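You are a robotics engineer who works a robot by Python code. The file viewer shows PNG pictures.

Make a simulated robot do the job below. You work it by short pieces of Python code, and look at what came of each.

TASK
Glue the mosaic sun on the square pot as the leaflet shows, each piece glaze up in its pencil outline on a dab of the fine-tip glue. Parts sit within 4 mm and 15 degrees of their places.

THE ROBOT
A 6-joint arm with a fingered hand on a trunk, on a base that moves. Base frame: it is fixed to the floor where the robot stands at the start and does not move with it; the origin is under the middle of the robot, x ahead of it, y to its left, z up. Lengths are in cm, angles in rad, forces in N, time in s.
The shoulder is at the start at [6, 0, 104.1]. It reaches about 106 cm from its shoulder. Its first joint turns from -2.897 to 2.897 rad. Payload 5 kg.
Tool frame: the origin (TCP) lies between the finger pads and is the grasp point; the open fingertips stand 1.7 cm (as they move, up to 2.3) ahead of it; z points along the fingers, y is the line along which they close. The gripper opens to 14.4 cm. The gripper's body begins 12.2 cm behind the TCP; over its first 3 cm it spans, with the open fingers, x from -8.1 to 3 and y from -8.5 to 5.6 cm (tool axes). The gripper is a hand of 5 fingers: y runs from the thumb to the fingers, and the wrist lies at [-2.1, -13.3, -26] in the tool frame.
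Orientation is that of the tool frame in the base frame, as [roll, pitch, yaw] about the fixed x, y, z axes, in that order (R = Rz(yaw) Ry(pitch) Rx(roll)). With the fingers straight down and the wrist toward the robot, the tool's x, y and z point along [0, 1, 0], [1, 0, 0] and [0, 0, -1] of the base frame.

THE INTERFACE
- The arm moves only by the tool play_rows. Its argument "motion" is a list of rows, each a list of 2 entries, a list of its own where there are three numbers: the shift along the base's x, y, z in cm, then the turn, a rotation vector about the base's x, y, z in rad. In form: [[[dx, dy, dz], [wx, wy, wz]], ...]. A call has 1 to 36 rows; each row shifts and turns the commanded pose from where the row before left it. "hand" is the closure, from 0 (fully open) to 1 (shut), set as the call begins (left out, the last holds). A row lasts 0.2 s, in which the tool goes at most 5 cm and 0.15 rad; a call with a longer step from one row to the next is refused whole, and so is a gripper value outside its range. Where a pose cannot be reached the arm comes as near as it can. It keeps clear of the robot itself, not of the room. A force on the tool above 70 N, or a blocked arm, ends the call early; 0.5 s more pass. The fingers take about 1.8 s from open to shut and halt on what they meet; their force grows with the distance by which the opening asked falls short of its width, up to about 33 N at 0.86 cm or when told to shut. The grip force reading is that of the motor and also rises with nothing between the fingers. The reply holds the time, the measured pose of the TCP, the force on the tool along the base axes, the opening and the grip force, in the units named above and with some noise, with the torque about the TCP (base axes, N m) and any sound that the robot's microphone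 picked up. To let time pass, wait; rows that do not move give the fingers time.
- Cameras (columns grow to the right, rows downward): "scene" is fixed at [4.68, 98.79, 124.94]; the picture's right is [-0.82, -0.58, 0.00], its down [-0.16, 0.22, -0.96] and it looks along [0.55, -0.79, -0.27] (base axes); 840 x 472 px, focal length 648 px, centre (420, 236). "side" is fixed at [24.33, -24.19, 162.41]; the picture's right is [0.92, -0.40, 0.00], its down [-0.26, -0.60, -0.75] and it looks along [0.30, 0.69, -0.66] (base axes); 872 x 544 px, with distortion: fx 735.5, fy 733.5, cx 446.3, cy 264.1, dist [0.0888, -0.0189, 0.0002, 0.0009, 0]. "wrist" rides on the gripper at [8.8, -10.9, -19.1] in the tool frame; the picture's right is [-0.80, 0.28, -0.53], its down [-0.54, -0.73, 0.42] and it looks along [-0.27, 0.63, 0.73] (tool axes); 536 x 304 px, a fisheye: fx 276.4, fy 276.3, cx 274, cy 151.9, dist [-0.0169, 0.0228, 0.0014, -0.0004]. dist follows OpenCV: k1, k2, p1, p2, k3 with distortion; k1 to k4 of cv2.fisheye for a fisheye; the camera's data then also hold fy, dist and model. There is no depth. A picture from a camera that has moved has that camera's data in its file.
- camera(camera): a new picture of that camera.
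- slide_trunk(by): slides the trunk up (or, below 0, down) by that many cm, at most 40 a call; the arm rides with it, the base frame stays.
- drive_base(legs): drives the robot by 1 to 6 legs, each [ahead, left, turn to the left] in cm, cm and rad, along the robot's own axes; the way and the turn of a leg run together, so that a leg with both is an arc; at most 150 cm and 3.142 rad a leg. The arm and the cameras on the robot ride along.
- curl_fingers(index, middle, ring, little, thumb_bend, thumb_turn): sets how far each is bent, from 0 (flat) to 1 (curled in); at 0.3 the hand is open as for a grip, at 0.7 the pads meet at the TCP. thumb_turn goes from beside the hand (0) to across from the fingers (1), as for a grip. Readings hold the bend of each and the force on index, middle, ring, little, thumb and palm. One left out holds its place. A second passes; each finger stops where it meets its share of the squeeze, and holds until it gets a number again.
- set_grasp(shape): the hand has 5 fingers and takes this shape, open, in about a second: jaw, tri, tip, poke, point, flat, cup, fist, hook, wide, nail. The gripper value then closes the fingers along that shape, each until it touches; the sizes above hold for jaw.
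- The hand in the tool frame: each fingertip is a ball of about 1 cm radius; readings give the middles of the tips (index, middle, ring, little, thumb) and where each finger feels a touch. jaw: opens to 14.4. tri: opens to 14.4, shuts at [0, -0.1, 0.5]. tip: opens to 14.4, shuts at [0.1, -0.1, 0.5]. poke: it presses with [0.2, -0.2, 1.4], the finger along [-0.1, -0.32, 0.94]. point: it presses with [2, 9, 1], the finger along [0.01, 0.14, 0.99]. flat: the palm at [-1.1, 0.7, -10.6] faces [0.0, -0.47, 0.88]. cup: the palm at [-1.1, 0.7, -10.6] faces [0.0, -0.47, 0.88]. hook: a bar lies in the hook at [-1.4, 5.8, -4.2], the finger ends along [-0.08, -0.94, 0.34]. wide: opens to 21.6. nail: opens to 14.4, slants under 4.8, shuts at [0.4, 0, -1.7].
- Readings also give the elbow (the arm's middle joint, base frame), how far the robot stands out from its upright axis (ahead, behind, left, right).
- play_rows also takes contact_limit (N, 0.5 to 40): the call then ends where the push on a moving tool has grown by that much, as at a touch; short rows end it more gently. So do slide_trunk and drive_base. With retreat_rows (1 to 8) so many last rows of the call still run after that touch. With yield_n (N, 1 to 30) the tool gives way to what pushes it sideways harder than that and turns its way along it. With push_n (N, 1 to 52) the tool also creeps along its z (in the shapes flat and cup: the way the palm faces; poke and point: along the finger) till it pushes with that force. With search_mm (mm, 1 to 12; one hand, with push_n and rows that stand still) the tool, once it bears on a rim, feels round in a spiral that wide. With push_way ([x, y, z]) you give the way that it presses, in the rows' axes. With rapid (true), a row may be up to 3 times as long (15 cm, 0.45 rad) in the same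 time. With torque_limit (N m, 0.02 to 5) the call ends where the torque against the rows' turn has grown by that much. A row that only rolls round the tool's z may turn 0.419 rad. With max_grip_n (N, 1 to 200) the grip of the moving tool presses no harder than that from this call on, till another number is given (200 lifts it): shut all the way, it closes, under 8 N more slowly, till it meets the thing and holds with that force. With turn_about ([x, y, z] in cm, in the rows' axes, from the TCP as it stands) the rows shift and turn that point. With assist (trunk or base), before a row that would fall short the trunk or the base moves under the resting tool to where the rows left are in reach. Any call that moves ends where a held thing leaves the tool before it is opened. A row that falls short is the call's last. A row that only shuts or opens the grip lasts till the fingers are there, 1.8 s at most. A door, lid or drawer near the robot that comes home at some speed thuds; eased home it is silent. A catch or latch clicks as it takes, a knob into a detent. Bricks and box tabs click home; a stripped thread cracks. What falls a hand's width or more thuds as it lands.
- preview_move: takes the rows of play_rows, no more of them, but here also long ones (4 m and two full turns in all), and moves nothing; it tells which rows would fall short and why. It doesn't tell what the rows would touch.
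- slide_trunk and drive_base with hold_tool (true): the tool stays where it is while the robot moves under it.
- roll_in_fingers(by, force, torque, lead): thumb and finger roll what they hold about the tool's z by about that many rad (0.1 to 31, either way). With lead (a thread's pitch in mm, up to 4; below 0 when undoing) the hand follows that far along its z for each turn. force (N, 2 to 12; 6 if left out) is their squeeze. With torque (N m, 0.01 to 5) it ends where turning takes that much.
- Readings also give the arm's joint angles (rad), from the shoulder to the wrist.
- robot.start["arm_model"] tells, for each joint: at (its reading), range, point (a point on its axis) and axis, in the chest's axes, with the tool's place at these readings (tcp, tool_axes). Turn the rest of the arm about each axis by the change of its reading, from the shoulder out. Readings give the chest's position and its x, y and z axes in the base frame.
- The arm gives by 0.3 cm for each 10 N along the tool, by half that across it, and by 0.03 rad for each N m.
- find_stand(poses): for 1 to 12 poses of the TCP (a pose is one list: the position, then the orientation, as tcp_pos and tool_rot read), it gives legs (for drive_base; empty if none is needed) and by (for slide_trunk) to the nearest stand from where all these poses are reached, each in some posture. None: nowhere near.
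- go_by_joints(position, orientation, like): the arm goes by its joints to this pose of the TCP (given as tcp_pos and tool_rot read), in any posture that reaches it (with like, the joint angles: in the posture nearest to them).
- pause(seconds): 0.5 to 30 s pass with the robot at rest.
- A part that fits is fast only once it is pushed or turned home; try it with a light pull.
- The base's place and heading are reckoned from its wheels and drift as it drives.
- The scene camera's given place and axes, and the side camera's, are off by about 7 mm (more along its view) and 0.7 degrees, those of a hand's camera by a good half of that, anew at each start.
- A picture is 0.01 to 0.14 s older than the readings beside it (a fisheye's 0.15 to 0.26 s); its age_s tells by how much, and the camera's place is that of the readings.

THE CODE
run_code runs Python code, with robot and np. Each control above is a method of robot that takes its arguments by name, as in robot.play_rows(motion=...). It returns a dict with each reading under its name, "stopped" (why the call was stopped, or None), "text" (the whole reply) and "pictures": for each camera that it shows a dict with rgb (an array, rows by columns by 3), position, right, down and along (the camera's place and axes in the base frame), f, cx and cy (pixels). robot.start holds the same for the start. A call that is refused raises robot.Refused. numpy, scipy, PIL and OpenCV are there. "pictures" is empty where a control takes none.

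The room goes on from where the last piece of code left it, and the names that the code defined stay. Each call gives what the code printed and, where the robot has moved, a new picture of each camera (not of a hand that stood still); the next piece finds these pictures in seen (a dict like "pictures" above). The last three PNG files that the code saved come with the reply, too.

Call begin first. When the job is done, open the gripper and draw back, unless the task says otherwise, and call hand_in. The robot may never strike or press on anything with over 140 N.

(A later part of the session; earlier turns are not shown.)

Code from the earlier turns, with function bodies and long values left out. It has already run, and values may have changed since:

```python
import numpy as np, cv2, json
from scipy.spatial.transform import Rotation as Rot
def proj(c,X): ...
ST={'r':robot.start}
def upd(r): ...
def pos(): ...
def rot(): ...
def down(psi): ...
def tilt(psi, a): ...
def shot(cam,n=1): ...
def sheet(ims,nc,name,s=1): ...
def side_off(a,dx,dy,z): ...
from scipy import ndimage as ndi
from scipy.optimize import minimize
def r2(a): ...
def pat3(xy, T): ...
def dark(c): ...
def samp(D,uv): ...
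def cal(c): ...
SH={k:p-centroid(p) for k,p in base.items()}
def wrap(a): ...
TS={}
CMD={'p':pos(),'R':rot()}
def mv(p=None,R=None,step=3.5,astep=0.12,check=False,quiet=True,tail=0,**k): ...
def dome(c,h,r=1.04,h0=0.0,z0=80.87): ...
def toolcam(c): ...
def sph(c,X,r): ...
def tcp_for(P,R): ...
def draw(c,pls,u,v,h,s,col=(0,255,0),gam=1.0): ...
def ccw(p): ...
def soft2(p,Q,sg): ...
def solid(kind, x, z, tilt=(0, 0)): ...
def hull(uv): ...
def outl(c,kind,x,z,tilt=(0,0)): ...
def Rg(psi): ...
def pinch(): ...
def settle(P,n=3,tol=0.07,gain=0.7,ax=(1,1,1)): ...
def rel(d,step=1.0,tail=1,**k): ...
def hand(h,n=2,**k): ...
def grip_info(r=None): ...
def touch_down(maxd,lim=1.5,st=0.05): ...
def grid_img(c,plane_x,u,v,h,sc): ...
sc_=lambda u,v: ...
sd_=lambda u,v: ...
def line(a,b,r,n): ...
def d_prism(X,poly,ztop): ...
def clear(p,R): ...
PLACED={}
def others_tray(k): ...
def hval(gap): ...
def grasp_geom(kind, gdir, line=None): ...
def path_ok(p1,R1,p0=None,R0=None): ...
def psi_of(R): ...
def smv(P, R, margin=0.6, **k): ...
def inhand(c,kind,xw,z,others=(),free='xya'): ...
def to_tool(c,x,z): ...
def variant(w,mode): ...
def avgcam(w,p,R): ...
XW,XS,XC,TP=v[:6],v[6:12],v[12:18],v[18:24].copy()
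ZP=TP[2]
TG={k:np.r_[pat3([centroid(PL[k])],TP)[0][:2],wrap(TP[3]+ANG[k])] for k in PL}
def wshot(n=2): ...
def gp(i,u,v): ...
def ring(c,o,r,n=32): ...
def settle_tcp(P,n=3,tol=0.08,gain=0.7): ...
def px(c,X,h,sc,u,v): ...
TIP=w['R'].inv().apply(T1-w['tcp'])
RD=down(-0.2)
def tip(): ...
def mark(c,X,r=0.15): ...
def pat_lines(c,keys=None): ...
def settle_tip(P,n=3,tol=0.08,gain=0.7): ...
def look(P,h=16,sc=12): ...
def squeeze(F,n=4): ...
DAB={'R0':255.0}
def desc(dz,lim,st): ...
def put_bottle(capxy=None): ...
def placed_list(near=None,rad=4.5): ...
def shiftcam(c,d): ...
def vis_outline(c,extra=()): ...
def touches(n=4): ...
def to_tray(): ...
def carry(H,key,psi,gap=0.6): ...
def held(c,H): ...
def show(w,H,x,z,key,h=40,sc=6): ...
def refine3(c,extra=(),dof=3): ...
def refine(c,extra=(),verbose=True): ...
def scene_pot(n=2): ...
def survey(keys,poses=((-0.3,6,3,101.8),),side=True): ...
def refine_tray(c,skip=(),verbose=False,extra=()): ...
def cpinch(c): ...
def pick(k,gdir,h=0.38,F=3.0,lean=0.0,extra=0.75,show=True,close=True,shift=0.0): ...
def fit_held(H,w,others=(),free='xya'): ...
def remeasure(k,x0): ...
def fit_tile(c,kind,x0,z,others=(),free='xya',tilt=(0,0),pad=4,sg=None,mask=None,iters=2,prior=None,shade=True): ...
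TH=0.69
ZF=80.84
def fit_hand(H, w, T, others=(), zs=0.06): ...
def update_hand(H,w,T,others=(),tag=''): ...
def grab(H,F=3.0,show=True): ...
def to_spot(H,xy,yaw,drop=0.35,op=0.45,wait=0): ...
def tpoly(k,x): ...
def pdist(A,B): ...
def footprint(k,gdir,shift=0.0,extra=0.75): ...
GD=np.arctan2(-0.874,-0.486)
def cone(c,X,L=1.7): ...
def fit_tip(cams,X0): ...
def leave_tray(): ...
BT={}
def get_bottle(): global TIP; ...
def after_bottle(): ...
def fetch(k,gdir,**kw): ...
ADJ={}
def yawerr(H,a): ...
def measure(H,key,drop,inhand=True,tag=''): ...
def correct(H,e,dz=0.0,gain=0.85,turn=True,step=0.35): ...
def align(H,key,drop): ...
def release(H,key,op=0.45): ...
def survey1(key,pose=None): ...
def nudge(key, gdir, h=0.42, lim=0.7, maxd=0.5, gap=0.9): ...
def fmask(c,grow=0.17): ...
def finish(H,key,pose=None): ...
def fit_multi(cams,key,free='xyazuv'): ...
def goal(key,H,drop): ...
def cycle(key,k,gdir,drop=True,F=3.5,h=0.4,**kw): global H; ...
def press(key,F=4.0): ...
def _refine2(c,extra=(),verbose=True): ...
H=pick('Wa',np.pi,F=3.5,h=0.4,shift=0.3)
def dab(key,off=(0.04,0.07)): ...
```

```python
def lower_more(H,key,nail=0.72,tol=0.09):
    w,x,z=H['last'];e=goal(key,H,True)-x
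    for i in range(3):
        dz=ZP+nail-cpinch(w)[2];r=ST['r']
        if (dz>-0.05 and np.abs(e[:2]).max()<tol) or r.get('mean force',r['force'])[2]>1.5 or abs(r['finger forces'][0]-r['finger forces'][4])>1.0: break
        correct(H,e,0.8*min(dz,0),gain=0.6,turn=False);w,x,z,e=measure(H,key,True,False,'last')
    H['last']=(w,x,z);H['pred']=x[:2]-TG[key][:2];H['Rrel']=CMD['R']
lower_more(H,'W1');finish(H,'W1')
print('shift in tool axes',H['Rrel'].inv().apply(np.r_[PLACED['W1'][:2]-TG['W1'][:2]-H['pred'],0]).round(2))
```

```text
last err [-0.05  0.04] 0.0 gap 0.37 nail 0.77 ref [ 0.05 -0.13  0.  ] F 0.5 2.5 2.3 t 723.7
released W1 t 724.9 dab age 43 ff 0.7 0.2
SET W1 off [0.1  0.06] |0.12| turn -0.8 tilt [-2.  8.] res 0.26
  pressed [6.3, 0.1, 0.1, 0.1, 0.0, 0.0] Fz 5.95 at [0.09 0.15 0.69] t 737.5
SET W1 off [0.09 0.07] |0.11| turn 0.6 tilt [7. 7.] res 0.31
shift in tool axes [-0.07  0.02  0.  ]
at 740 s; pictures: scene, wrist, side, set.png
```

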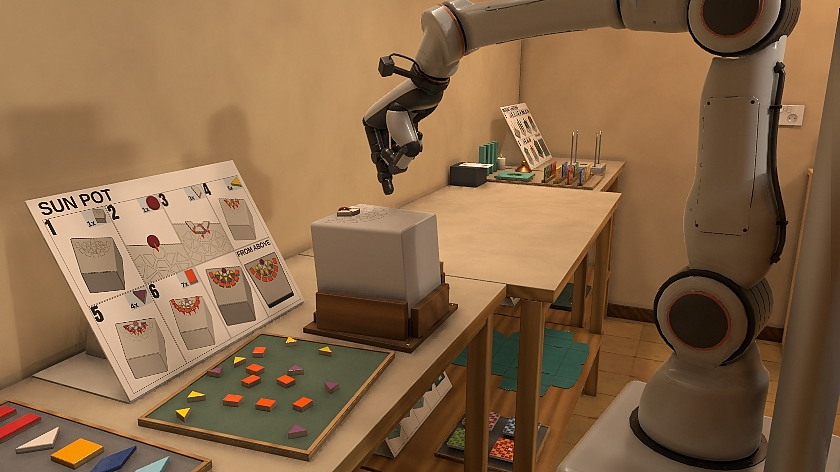

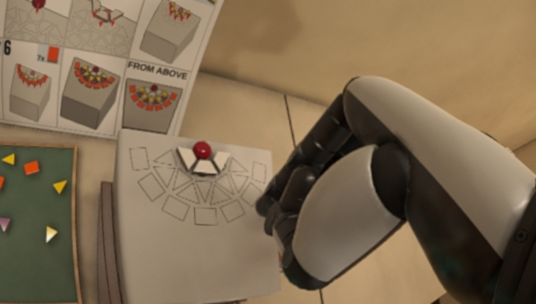

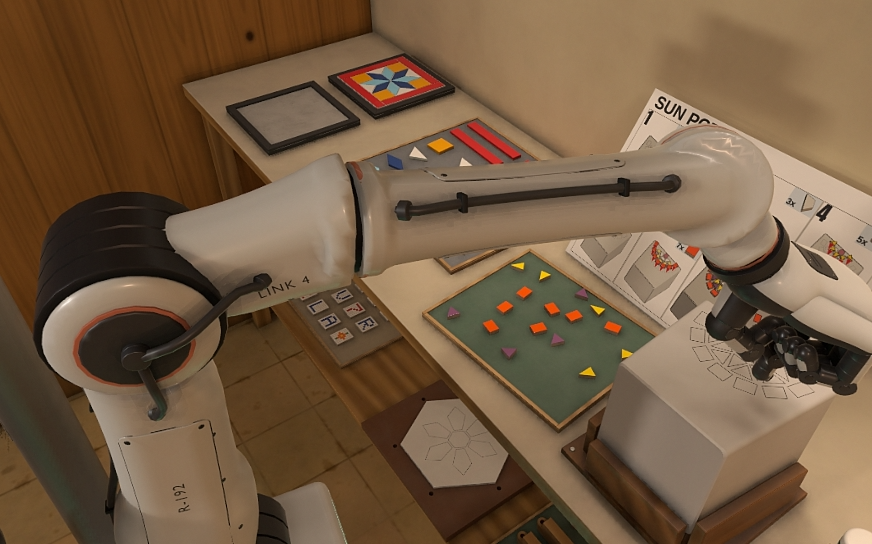

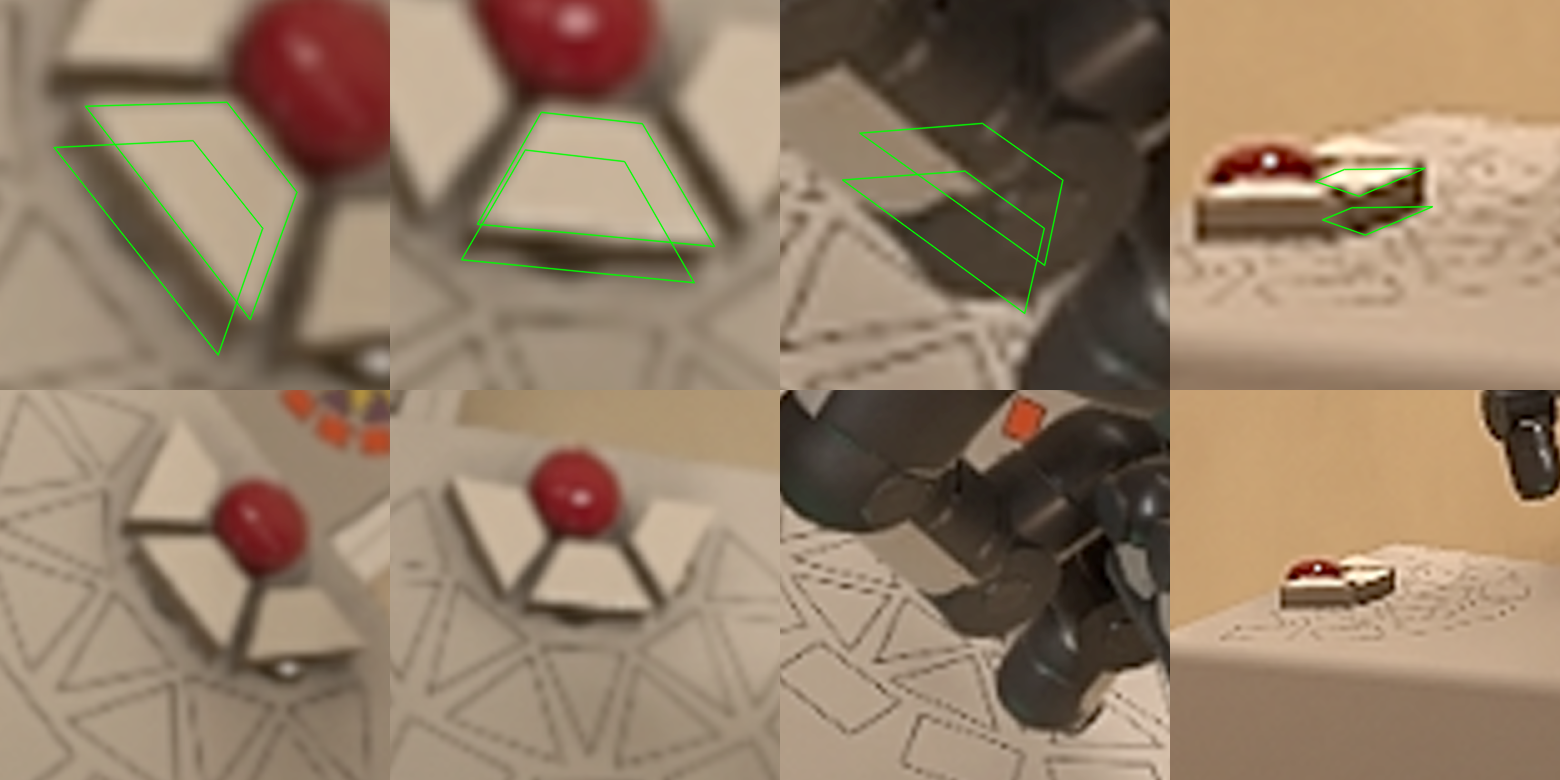

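```python
def check(keys,poses=((-0.3,6,2,103.3),(0.7,7,3,103.3),(-1.2,6,2,103.3))):
    cams=[]
    for a,dx,dy,z in poses:
        mv(side_off(a,dx,dy,z),down(a),step=3.5,astep=0.14,tail=1);cams.append(refine(wshot(3),verbose=False))
    mv([70,34,106],down(-0.3),step=4,check=True,tail=1);s=cal(shot('side',4));c=scene_pot(4);out={}
    for k in keys:
        out[k]=fit_multi(cams+[s],k);PLACED[k]=out[k][:3].copy()
    X=pat3([[3,0]],TP)[0]
    sheet([draw(q,[],*proj(q,X)[0],64,4) for q in(s,c,cams[0])],3,'a.png');return out,cams,s,c
o=check(['W1','W0','W2'])
upd(robot.set_grasp(shape='nail'));hand(0.85)
for k in('Ya','Yb','Yc','Yd','Ye','Pa','Pb','Pc','Pd'):
    print(k,TS[k].round(1),footprint(k,np.pi,0.15))
def lean_clear(k,gdir,lean,lx=0.035):
    gc,wd=grasp_geom(k[0],gdir);psi=wrap(TS[k][2]+gdir);R=tilt(psi,lx)*Rot.from_rotvec([0,lean,0]);o=TS[k][:2]+r2(TS[k][2])@gc
    return round(np.degrees(psi)),clear(tcp_for(np.r_[o,ZF+0.35],R),R).round(1)
GY=np.arctan2(2.123,0.859)
for k,gs in(('Yd',(0,GY,-GY,GY-np.pi)),('Ye',(np.pi,GY,-GY,np.pi-GY))):
    for g in gs: print(k,round(np.degrees(g)),footprint(k,g)[1],[lean_clear(k,g,l) for l in(0,-0.15,-0.25,-0.35)])
```

```text
W1 off [0.12 0.07] turn -0.6 z 0.06 tilt [1.3 2.9]
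W0 off [0.03 0.06] turn -2.9 z 0.03 tilt [-1.7  4.7]
W2 off [0.18 0.13] turn 1.9 z 0.02 tilt [1.  1.5]
Ya [72.  55.6  2.6] (-30, (0.61, 'Yb'), array([24.5, 22.1,  5.2]))
Yb [74.6 51.9 -2.6] (31, (-1.53, 'Oa'), array([18. , 18.6,  2.7]))
Yc [78.4 41.5  2. ] (-64, (-0.44, 'Pa'), array([10.5,  8.6,  4.4]))
Yd [77.3 32.  -0.6] (143, (2.92, 'Ye'), array([-0.8,  2.3,  4.2]))
Ye [70.3 31.3  3. ] (-9, (2.7, 'Yd'), array([ 1.2, -0.9,  9.8]))
Pa [78.1 45.7 -0.3] (164, (1.65, 'Od'), array([ 9.5, 15.5,  0.2]))
Pb [69.4 38.6  2.4] (-41, (-0.84, 'Of'), array([ 9.1,  6.7, 10.7]))
Pc [61.7 39.2  1.1] (-116, (0.36, 'Oc'), array([13.5, 11.1, 14.9]))
Pd [57.4 49.9  2.5] (-36, (1.48, 'Oc'), array([23.4, 21.1, 18.6]))
Yd 0 (2.47, 'Ye') [(-37, array([ 0.1, -2. ,  4.8])), (-37, array([ 0.7, -1.1,  4.4])), (-37, array([ 1.1, -0.6,  4.1])), (-37, array([1.5, 0.2, 3.8]))]
Yd 68 (0.73, 'Ye') [(31, array([-0.2,  1.4,  3.8])), (31, array([1.9, 1.8, 4. ])), (31, array([3.3, 2.1, 4. ])), (31, array([4. , 2.4, 4.1]))]
Yd -68 (-1.75, 'Og') [(-105, array([ 1.8, -0.7,  3.8])), (-105, array([ 1.5, -1. ,  0.9])), (-105, array([ 1.3, -1.2, -1. ])), (-105, array([ 1.1, -1.4, -2.9]))]
Yd -112 (1.7, 'Og') [(-149, array([5.4, 3.1, 3. ])), (-149, array([3.9, 2.2, 1.5])), (-149, array([2.8, 1.4, 0.4])), (-149, array([ 1.9,  0.7, -0.7]))]
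Ye 180 (2.7, 'Yd') [(-9, array([ 1.1, -1. ,  9.9])), (-9, array([ 2.2, -0.2,  9.7])), (-9, array([2.8, 0.5, 9.5])), (-9, array([3.5, 1.3, 9.3]))]
Ye 68 (2.31, 'Pb') [(-121, array([4.1, 1.8, 8.3])), (-121, array([3.7, 1.3, 5.8])), (-121, array([3.4, 1. , 4.1])), (-121, array([2.8, 0.6, 2.5]))]
Ye -68 (3.46, 'Pb') [(103, array([-3. , -0.3, 10.3])), (103, array([-2.8, -0.3, 11.6])), (103, array([-2.7, -0.2, 12.4])), (103, array([-2.6, -0.1, 13.2]))]
Ye 112 (0.9, 'Pb') [(-77, array([ 1.6, -0.8, 13.8])), (-77, array([ 1.6, -0.8, 10.8])), (-77, array([ 1.6, -0.9,  8.7])), (-77, array([ 1.5, -0.9,  6.6]))]
at 751 s; pictures: scene, wrist, side, a.png
```

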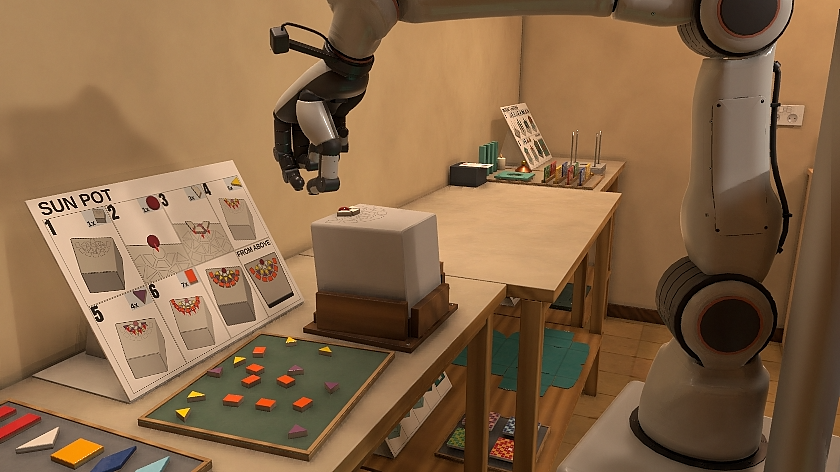

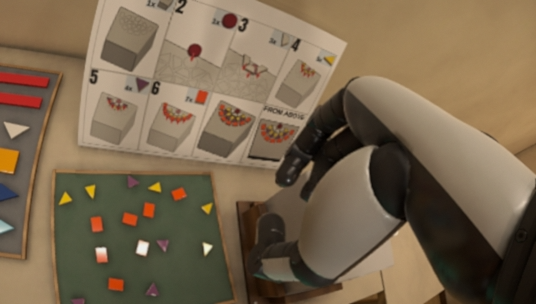

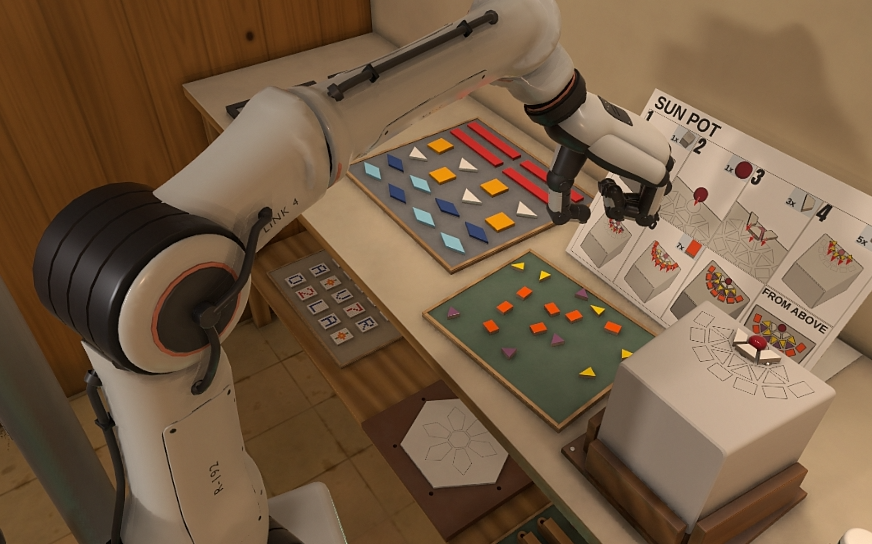

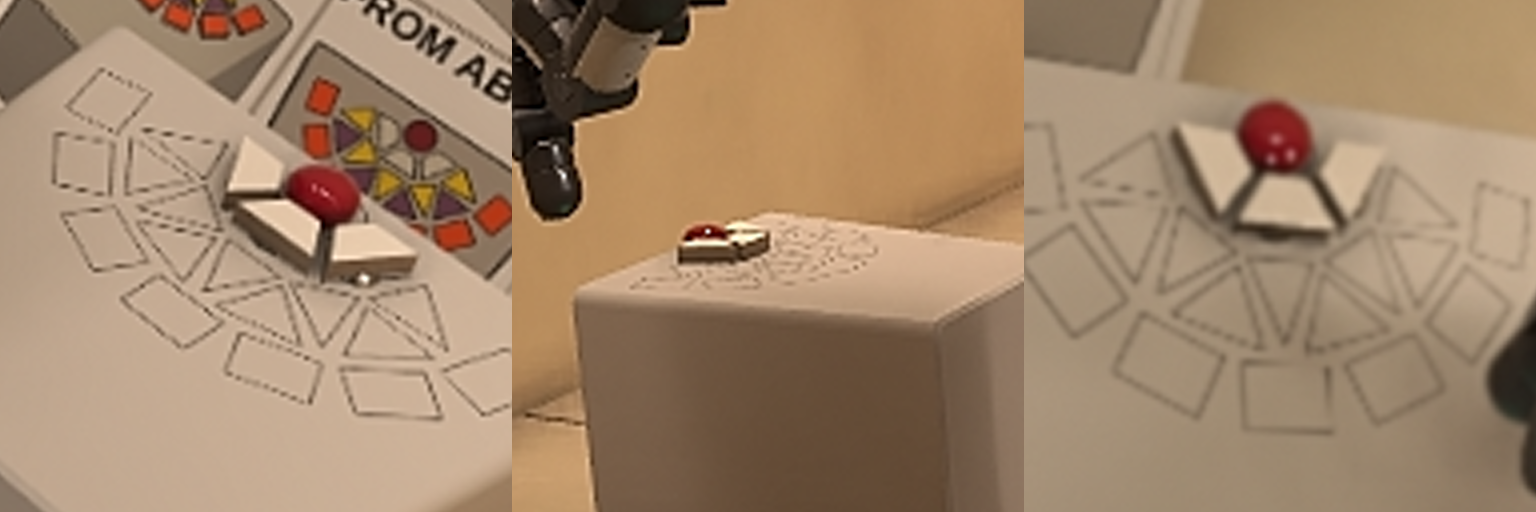

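```python
import inspect
print(SH)
s=shot('side',3);c=shot('scene',3)
from PIL import Image
Image.fromarray(np.asarray(s['rgb']).clip(0,255).astype('uint8')).resize((1744,1088),Image.LANCZOS).save('side.png')
```

```text
{'R': array([[ 1.039, -0.   ],
       [ 1.004,  0.269],
       [ 0.9  ,  0.52 ],
       [ 0.735,  0.735],
       [ 0.52 ,  0.9  ],
       [ 0.269,  1.004],
       [ 0.   ,  1.039],
       [-0.269,  1.004],
       [-0.52 ,  0.9  ],
       [-0.735,  0.735],
       [-0.9  ,  0.52 ],
       [-1.004,  0.269],
       [-1.039,  0.   ],
       [-1.004, -0.269],
       [-0.9  , -0.52 ],
       [-0.735, -0.735],
       [-0.52 , -0.9  ],
       [-0.269, -1.004],
       [-0.   , -1.039],
       [ 0.269, -1.004],
       [ 0.52 , -0.9  ],
       [ 0.735, -0.735],
       [ 0.9  , -0.52 ],
       [ 1.004, -0.269]]), 'W': array([[-0.698, -0.527],
       [ 0.536, -1.214],
       [ 0.536,  1.214],
       [-0.698,  0.527]]), 'Y': array([[-0.708, -0.859],
       [ 1.415,  0.   ],
       [-0.708,  0.859]]), 'P': array([[-1.195,  0.   ],
       [ 0.598, -1.166],
       [ 0.598,  1.166]]), 'O': array([[-0.792, -1.072],
       [ 0.792, -1.072],
       [ 0.792,  1.072],
       [-0.792,  1.072]])}
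at 751 s; pictures: side.png
```

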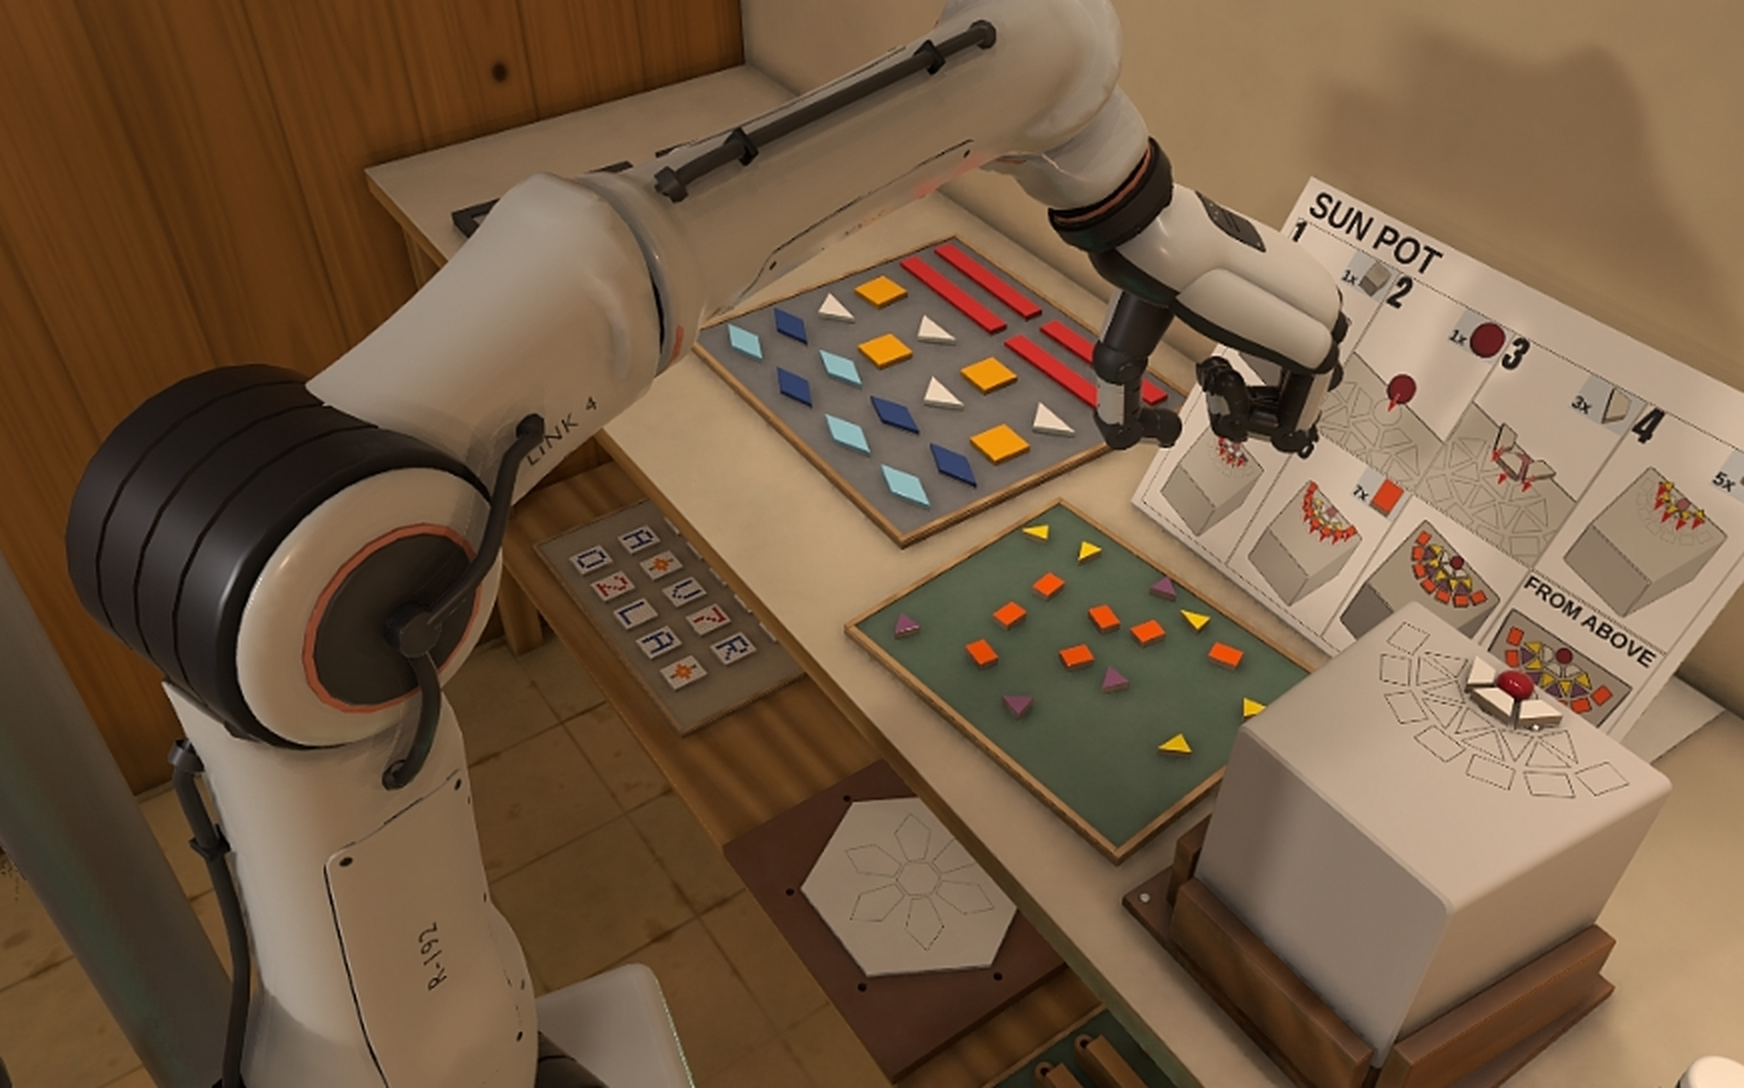

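```python
print(footprint('Ya',np.pi,0.15))
H=fetch('Ya',np.pi,F=3.5,h=0.42,shift=0.15)
print(H['ok']);grip_info()
```

```text
(-30, (0.61, 'Yb'), array([24.5, 22.1,  5.2]))
Ya psi -30 hover fit [ 0.02 -0.19 -0.04] 0.15 w 2.05
  low fit 0 [ 0.03 -0.06 -0.02] 0.15 off [-0.06 -0.    0.01] h 0.43 ff [0.0, 0.0, 0.0, 0.1, 0.0, 0.0]
 t 759.0 pinch [71.77 55.85 81.24] w 1.35 ff 3.1 2.7 tips [0.4, 1.68, -1.49] [0.27, -1.9, -1.72] touch [[-0.04, 0.95, -0.79], [0.44, -1.17, -0.79]] F [0.02, 0.21, 0.59] None
  closed fit [ 0.02 -0.   -0.1 ] 0.13 tool [ 0.18  0.23 -0.09] turn in grip -6
  lifted in hand [ 0.25  0.2  -0.07] turn -5 tilt [-2. -0.] res 0.12 [0.08 0.06] T [[0.21, 1.0, -0.69], [0.43, -1.2, -0.71]]
True
 t 760.7 pinch [71.8  55.75 83.31] w 1.29 ff 2.8 2.7 tips [0.53, 1.61, -1.48] [0.27, -1.9, -1.72] touch [[0.23, 1.01, -0.72], [0.41, -1.21, -0.68]] F [-0.57, -0.72, 0.11] None
at 761 s; pictures: scene, wrist, side, pick.png
```

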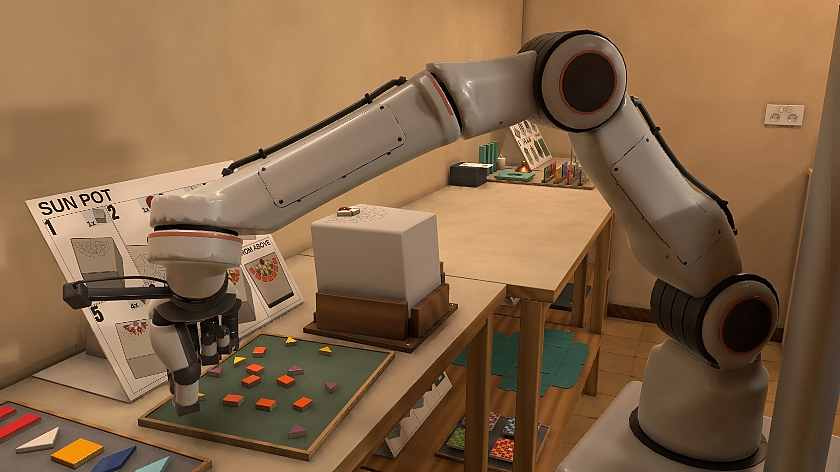

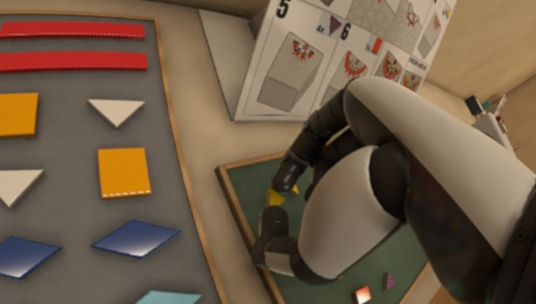

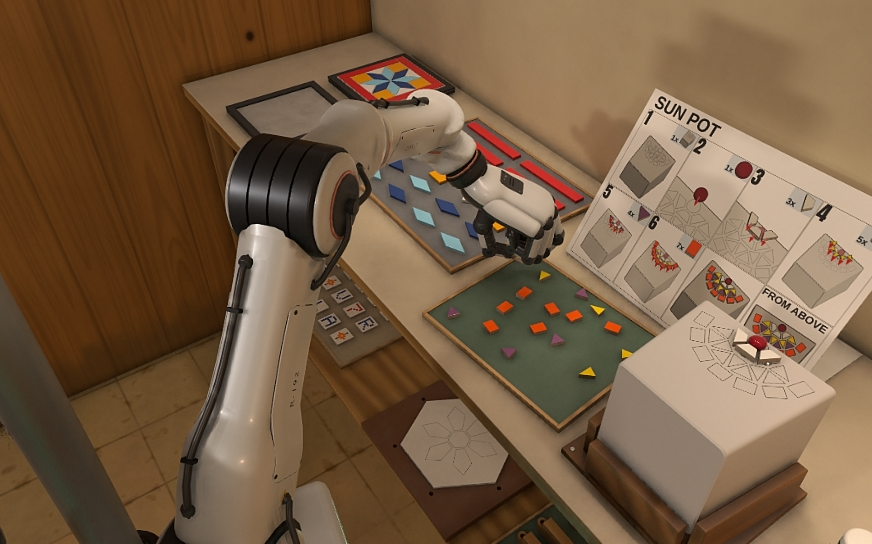

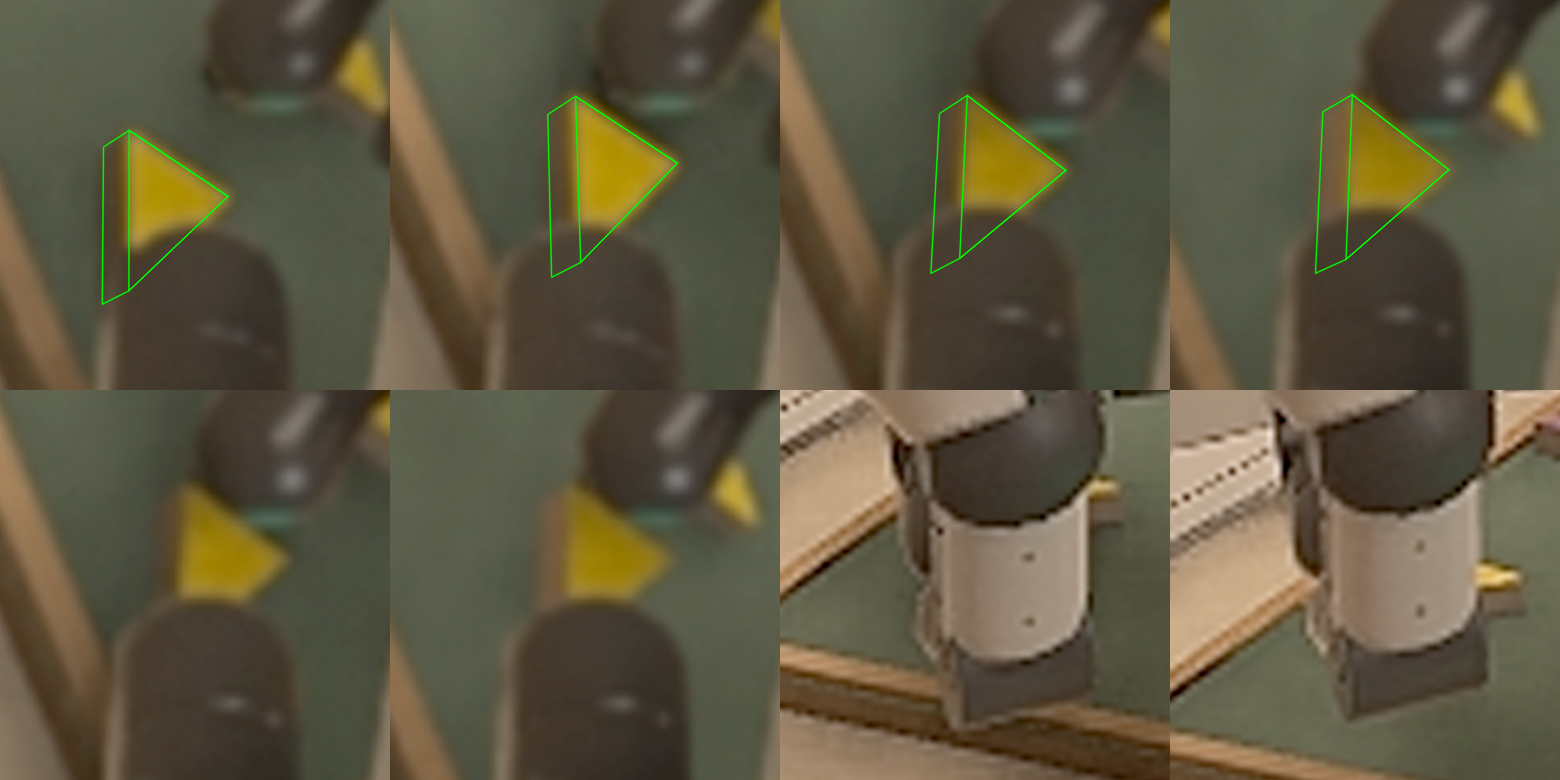

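```python
def spot_ok(k,xy,yaw,gdir,shift=0.15):
    old=TS[k].copy();TS[k]=np.r_[xy,yaw]
    try: return footprint(k,gdir,shift)
    finally: TS[k]=old
for xy in [(66,35.5),(64.4,52.4),(73.5,36)]:
    for y in (150,180,210): print(xy,y,spot_ok('Ya',xy,np.radians(y),np.pi))
```

```text
(66, 35.5) 150 (-30, (-1.25, 'Pc'), array([ 7.1,  4.9, 13.7]))
(66, 35.5) 180 (0, (1.49, 'Pb'), array([ 6.6,  4.5, 12.5]))
(66, 35.5) 210 (30, (0.21, 'Pb'), array([ 6.5,  6. , 12.9]))
(64.4, 52.4) 150 (-30, (1.53, 'Ob'), array([23.7, 21.4, 12.1]))
(64.4, 52.4) 180 (0, (0.39, 'Pd'), array([23.2, 21. , 11. ]))
(64.4, 52.4) 210 (30, (0.28, 'Pd'), array([22.1, 21.9, 11.3]))
(73.5, 36) 150 (-30, (-1.99, 'Pb'), array([5.4, 3. , 7.2]))
(73.5, 36) 180 (0, (0.76, 'Pb'), array([4.8, 2.7, 6.1]))
(73.5, 36) 210 (30, (0.45, 'Ye'), array([4.8, 4.3, 6.4]))
at 761 s; pictures: none, as the robot has not moved
```

```python
to_spot(H,(66,35.3),np.radians(178),drop=0.3,wait=8)
```

```text
before release in hand [ 0.27  0.19 -0.09] turn -5 tilt [-1.  2.] res 0.13 [0.03 0.03] T [[0.7, 0.98, -0.61], [0.41, -1.21, -0.72]]
   gap 0.41
  LANDED [66.2  35.09  3.07] shift in tool axes [ 0. -0.] turn -2.5 0.18
at 777 s; pictures: scene, wrist, side, put.png
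```

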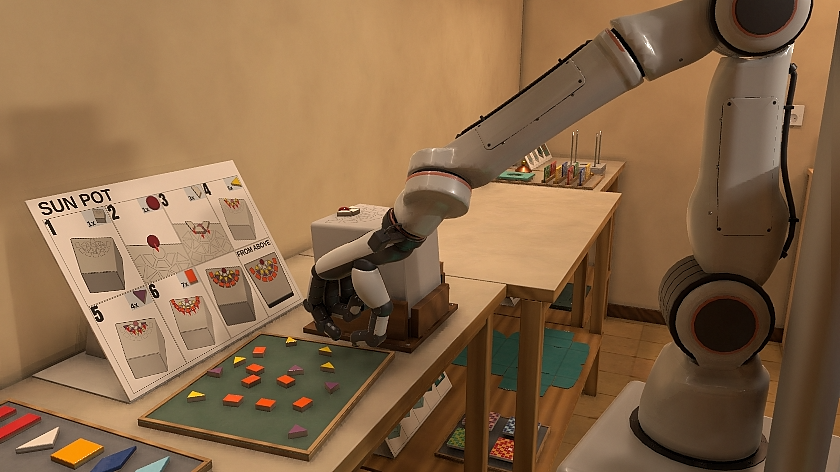

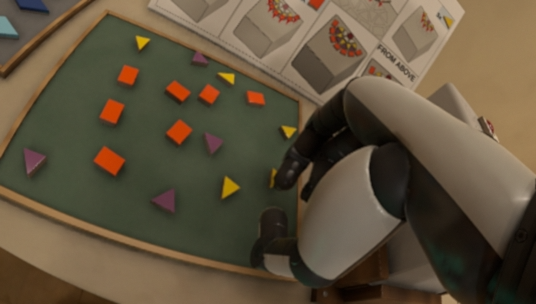

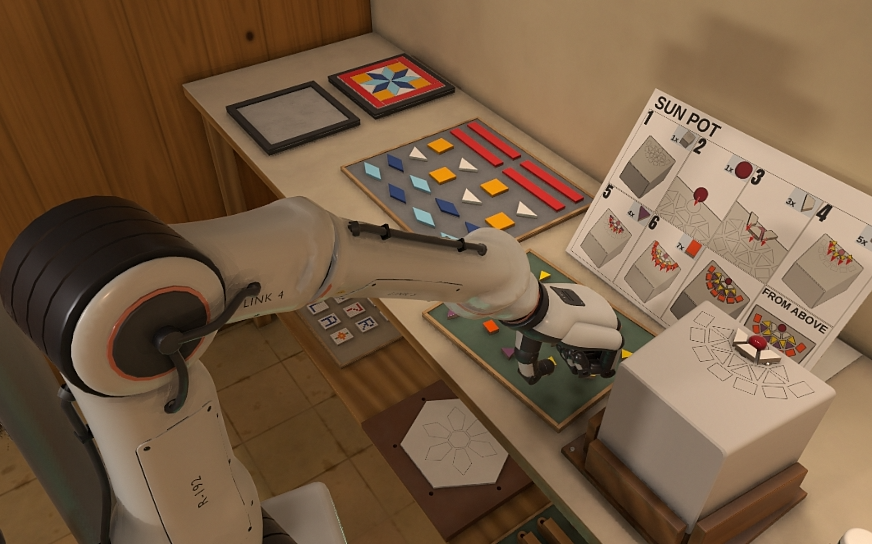

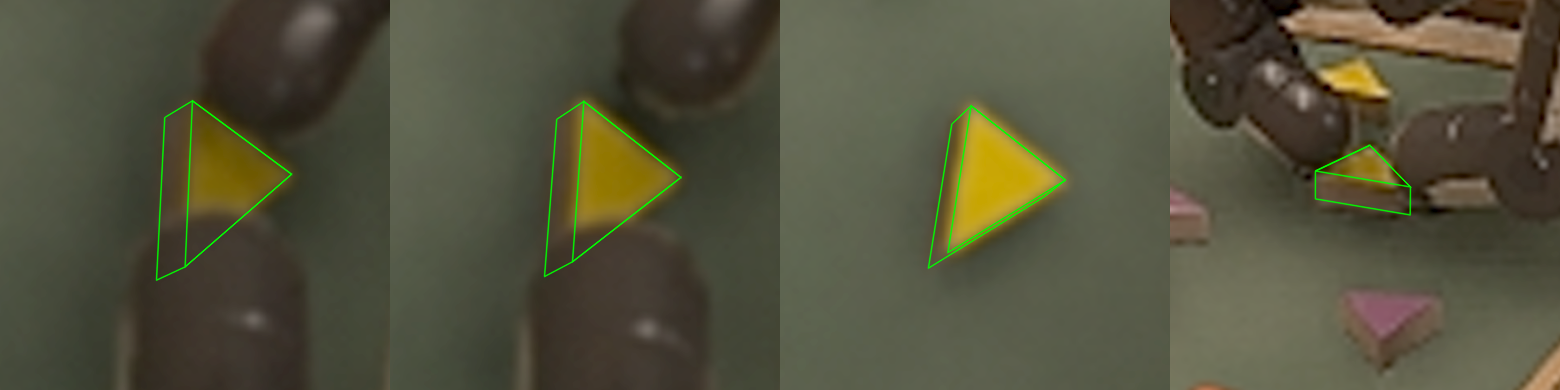

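```python
BIAS=np.array([-0.02,-0.03,0])
cycle('Y2','Ya',np.pi,True,F=3.5,h=0.42,shift=0.12)
```

```text
footprint (-4, (1.56, 'Pc'), array([ 6.1,  4. , 12.5]))
tip [-0.06  0.24  8.66] [3.7, 2.5, 0.0, 0.0, 5.8, 0.0] 2.78 t 793.3
dab Y2 tip at [ 0.04  0.04 -0.06] [0.06, 0.0, -0.32] t 801.7
cap err [-0.065 -0.028]
  in to 90.21 [1.1, -0.8, 1.7] [0.02, -0.02, -0.01] True
  open 5.3 [0.0, 0.0, 0.0, 0.0, 0.1, 0.0]
Ya psi -4 hover fit [ 0.02  0.03 -0.01] 0.14 w 2.18
  low fit 1 [ 0.02  0.02 -0.01] 0.16 off [ 0.04 -0.05 -0.04] h 0.38 ff [0.0, 0.0, 0.0, 0.0, 0.1, 0.1]
 t 827.9 pinch [65.92 35.29 81.23] w 1.41 ff 3.0 2.9 tips [0.42, 1.63, -1.59] [0.31, -1.88, -1.81] touch [[-0.13, 1.03, -0.83], [0.2, -1.16, -0.69]] F [0.08, 0.11, 0.72] None
  closed fit [-0.07  0.05 -0.01] 0.13 tool [ 0.25  0.16 -0.19] turn in grip -1
  lifted in hand [ 0.41  0.18 -0.16] turn -6 tilt [-2. -1.] res 0.13 [ 0.06 -0.01] T [[0.4, 0.98, -0.7], [0.57, -1.09, -0.81]]
place psi 18
  high in hand [ 0.39  0.17 -0.12] turn -4 tilt [-3.  0.] res 0.17 [0.11 0.03] T [[0.39, 1.01, -0.63], [0.55, -1.1, -0.7]]
  high err [-0.15  0.22] -2.1 gap 1.72 nail 2.11 ref [ 0.    0.03 -0.  ] F -0.04 2.7 2.7 t 835.9
  mid in hand [ 0.42  0.2  -0.12] turn -10 tilt [-1. -7.] res 0.13 [0.1  0.05] T [[0.41, 1.06, -0.59], [0.57, -1.11, -0.72]]
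  mid err [0.01 0.04] 3.5 gap 0.93 nail 1.34 ref [-0.01 -0.06  0.01] F -0.11 2.8 2.6 t 837.5
  low in hand [ 0.41  0.18 -0.11] turn -10 tilt [-0. -7.] res 0.13 [0.05 0.02] T [[0.43, 1.0, -0.59], [0.59, -1.12, -0.71]]
  low err [ 0.05 -0.08] 3.2 gap 0.41 nail 0.83 ref [-0.1   0.02 -0.07] F -0.04 2.7 2.6 t 839.2
at 839 s; pictures: scene, wrist, side, pick.png, align.png
```

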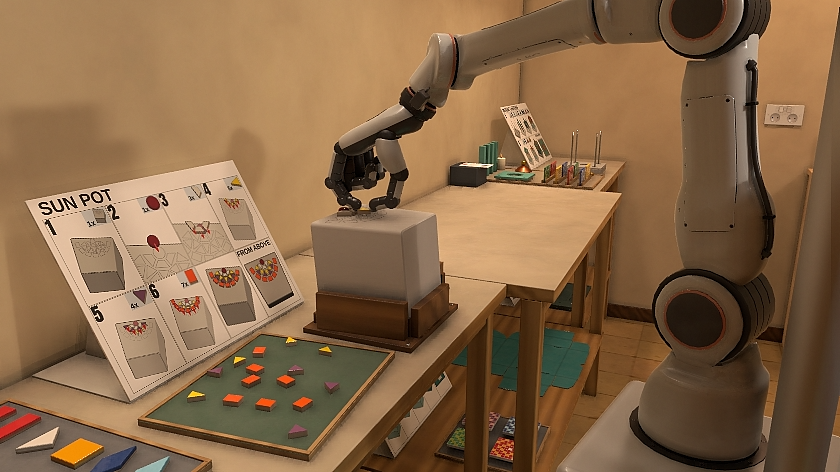

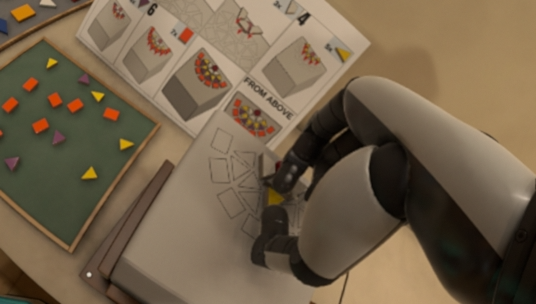

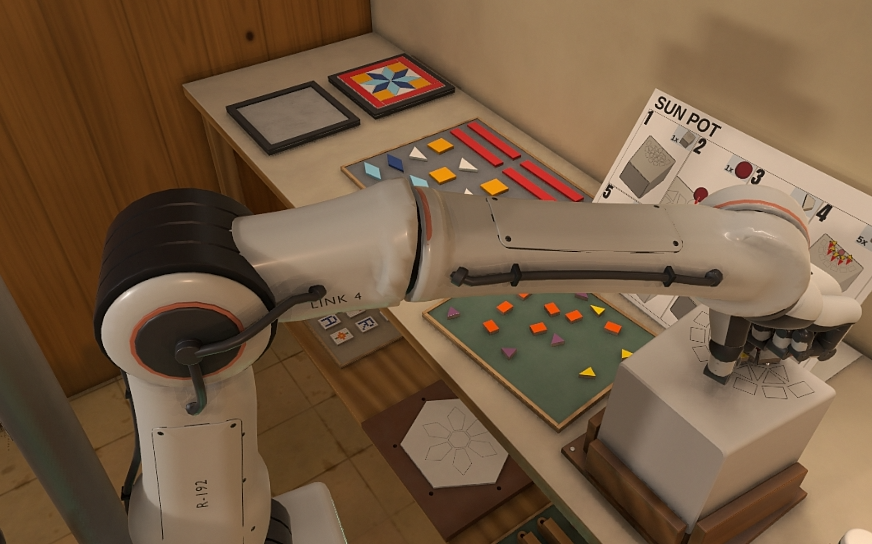

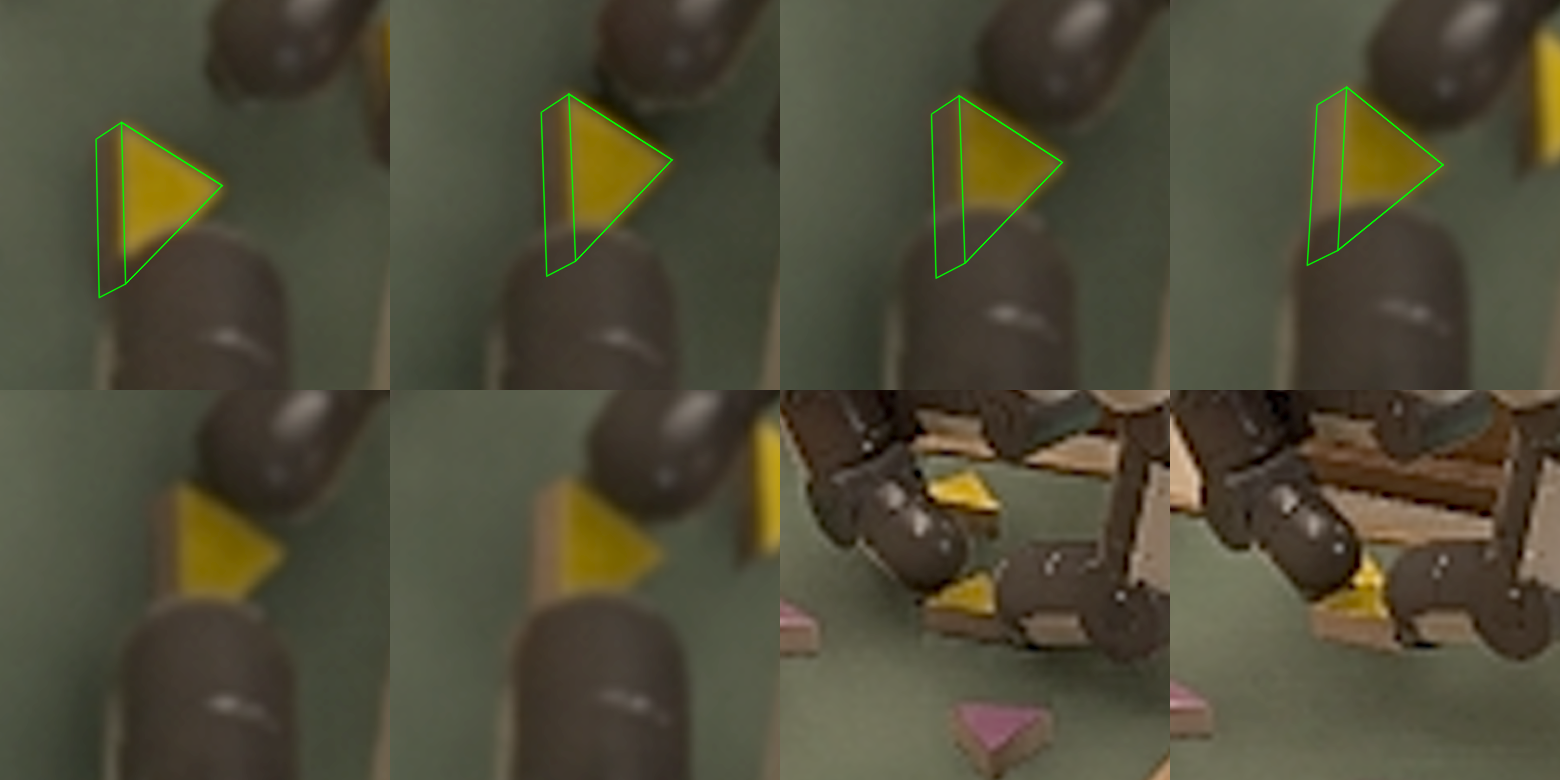

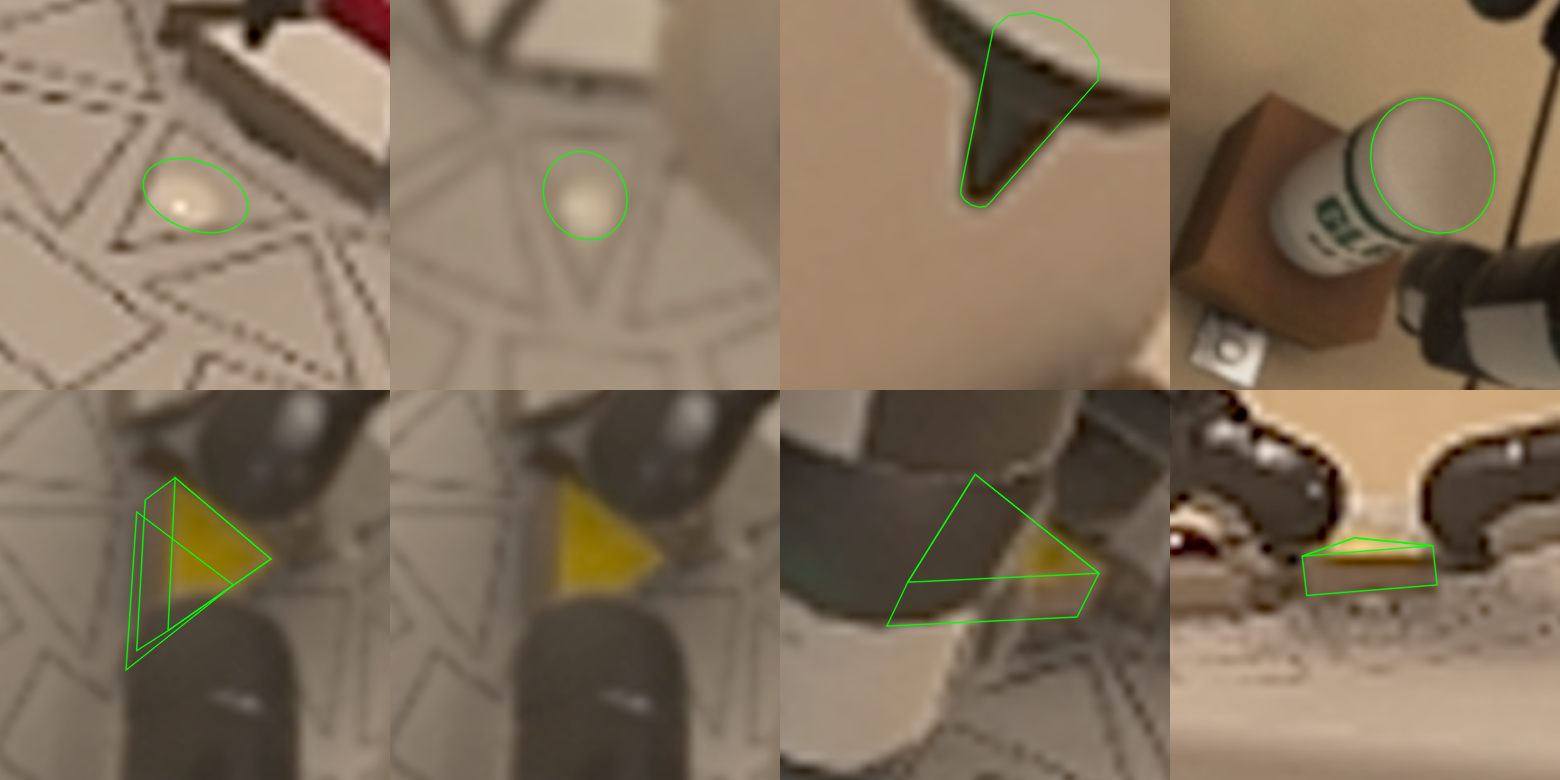

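```python
lower_more(H,'Y2');finish(H,'Y2')
```

```text
last err [ 0.   -0.01] 3.3 gap 0.36 nail 0.78 ref [-0.03  0.05 -0.04] F -0.4 2.9 2.6 t 839.7
  last err [-0.03  0.03] 3.2 gap 0.32 nail 0.74 ref [-0.    0.03 -0.05] F 0.6 4.0 2.7 t 840.2
released Y2 t 841.7 dab age 40 ff 1.3 0.0
SET Y2 off [-0.06  0.08] |0.10| turn -2.2 tilt [ 3. -5.] res 0.21
  pressed [5.6, 0.0, 0.0, 0.0, 0.1, 0.0] Fz 6.43 at [-0.17  0.11  0.69] t 852.4
SET Y2 off [-0.07  0.08] |0.11| turn -1.8 tilt [-0. -2.] res 0.19
at 855 s; pictures: scene, wrist, side, set.png
```

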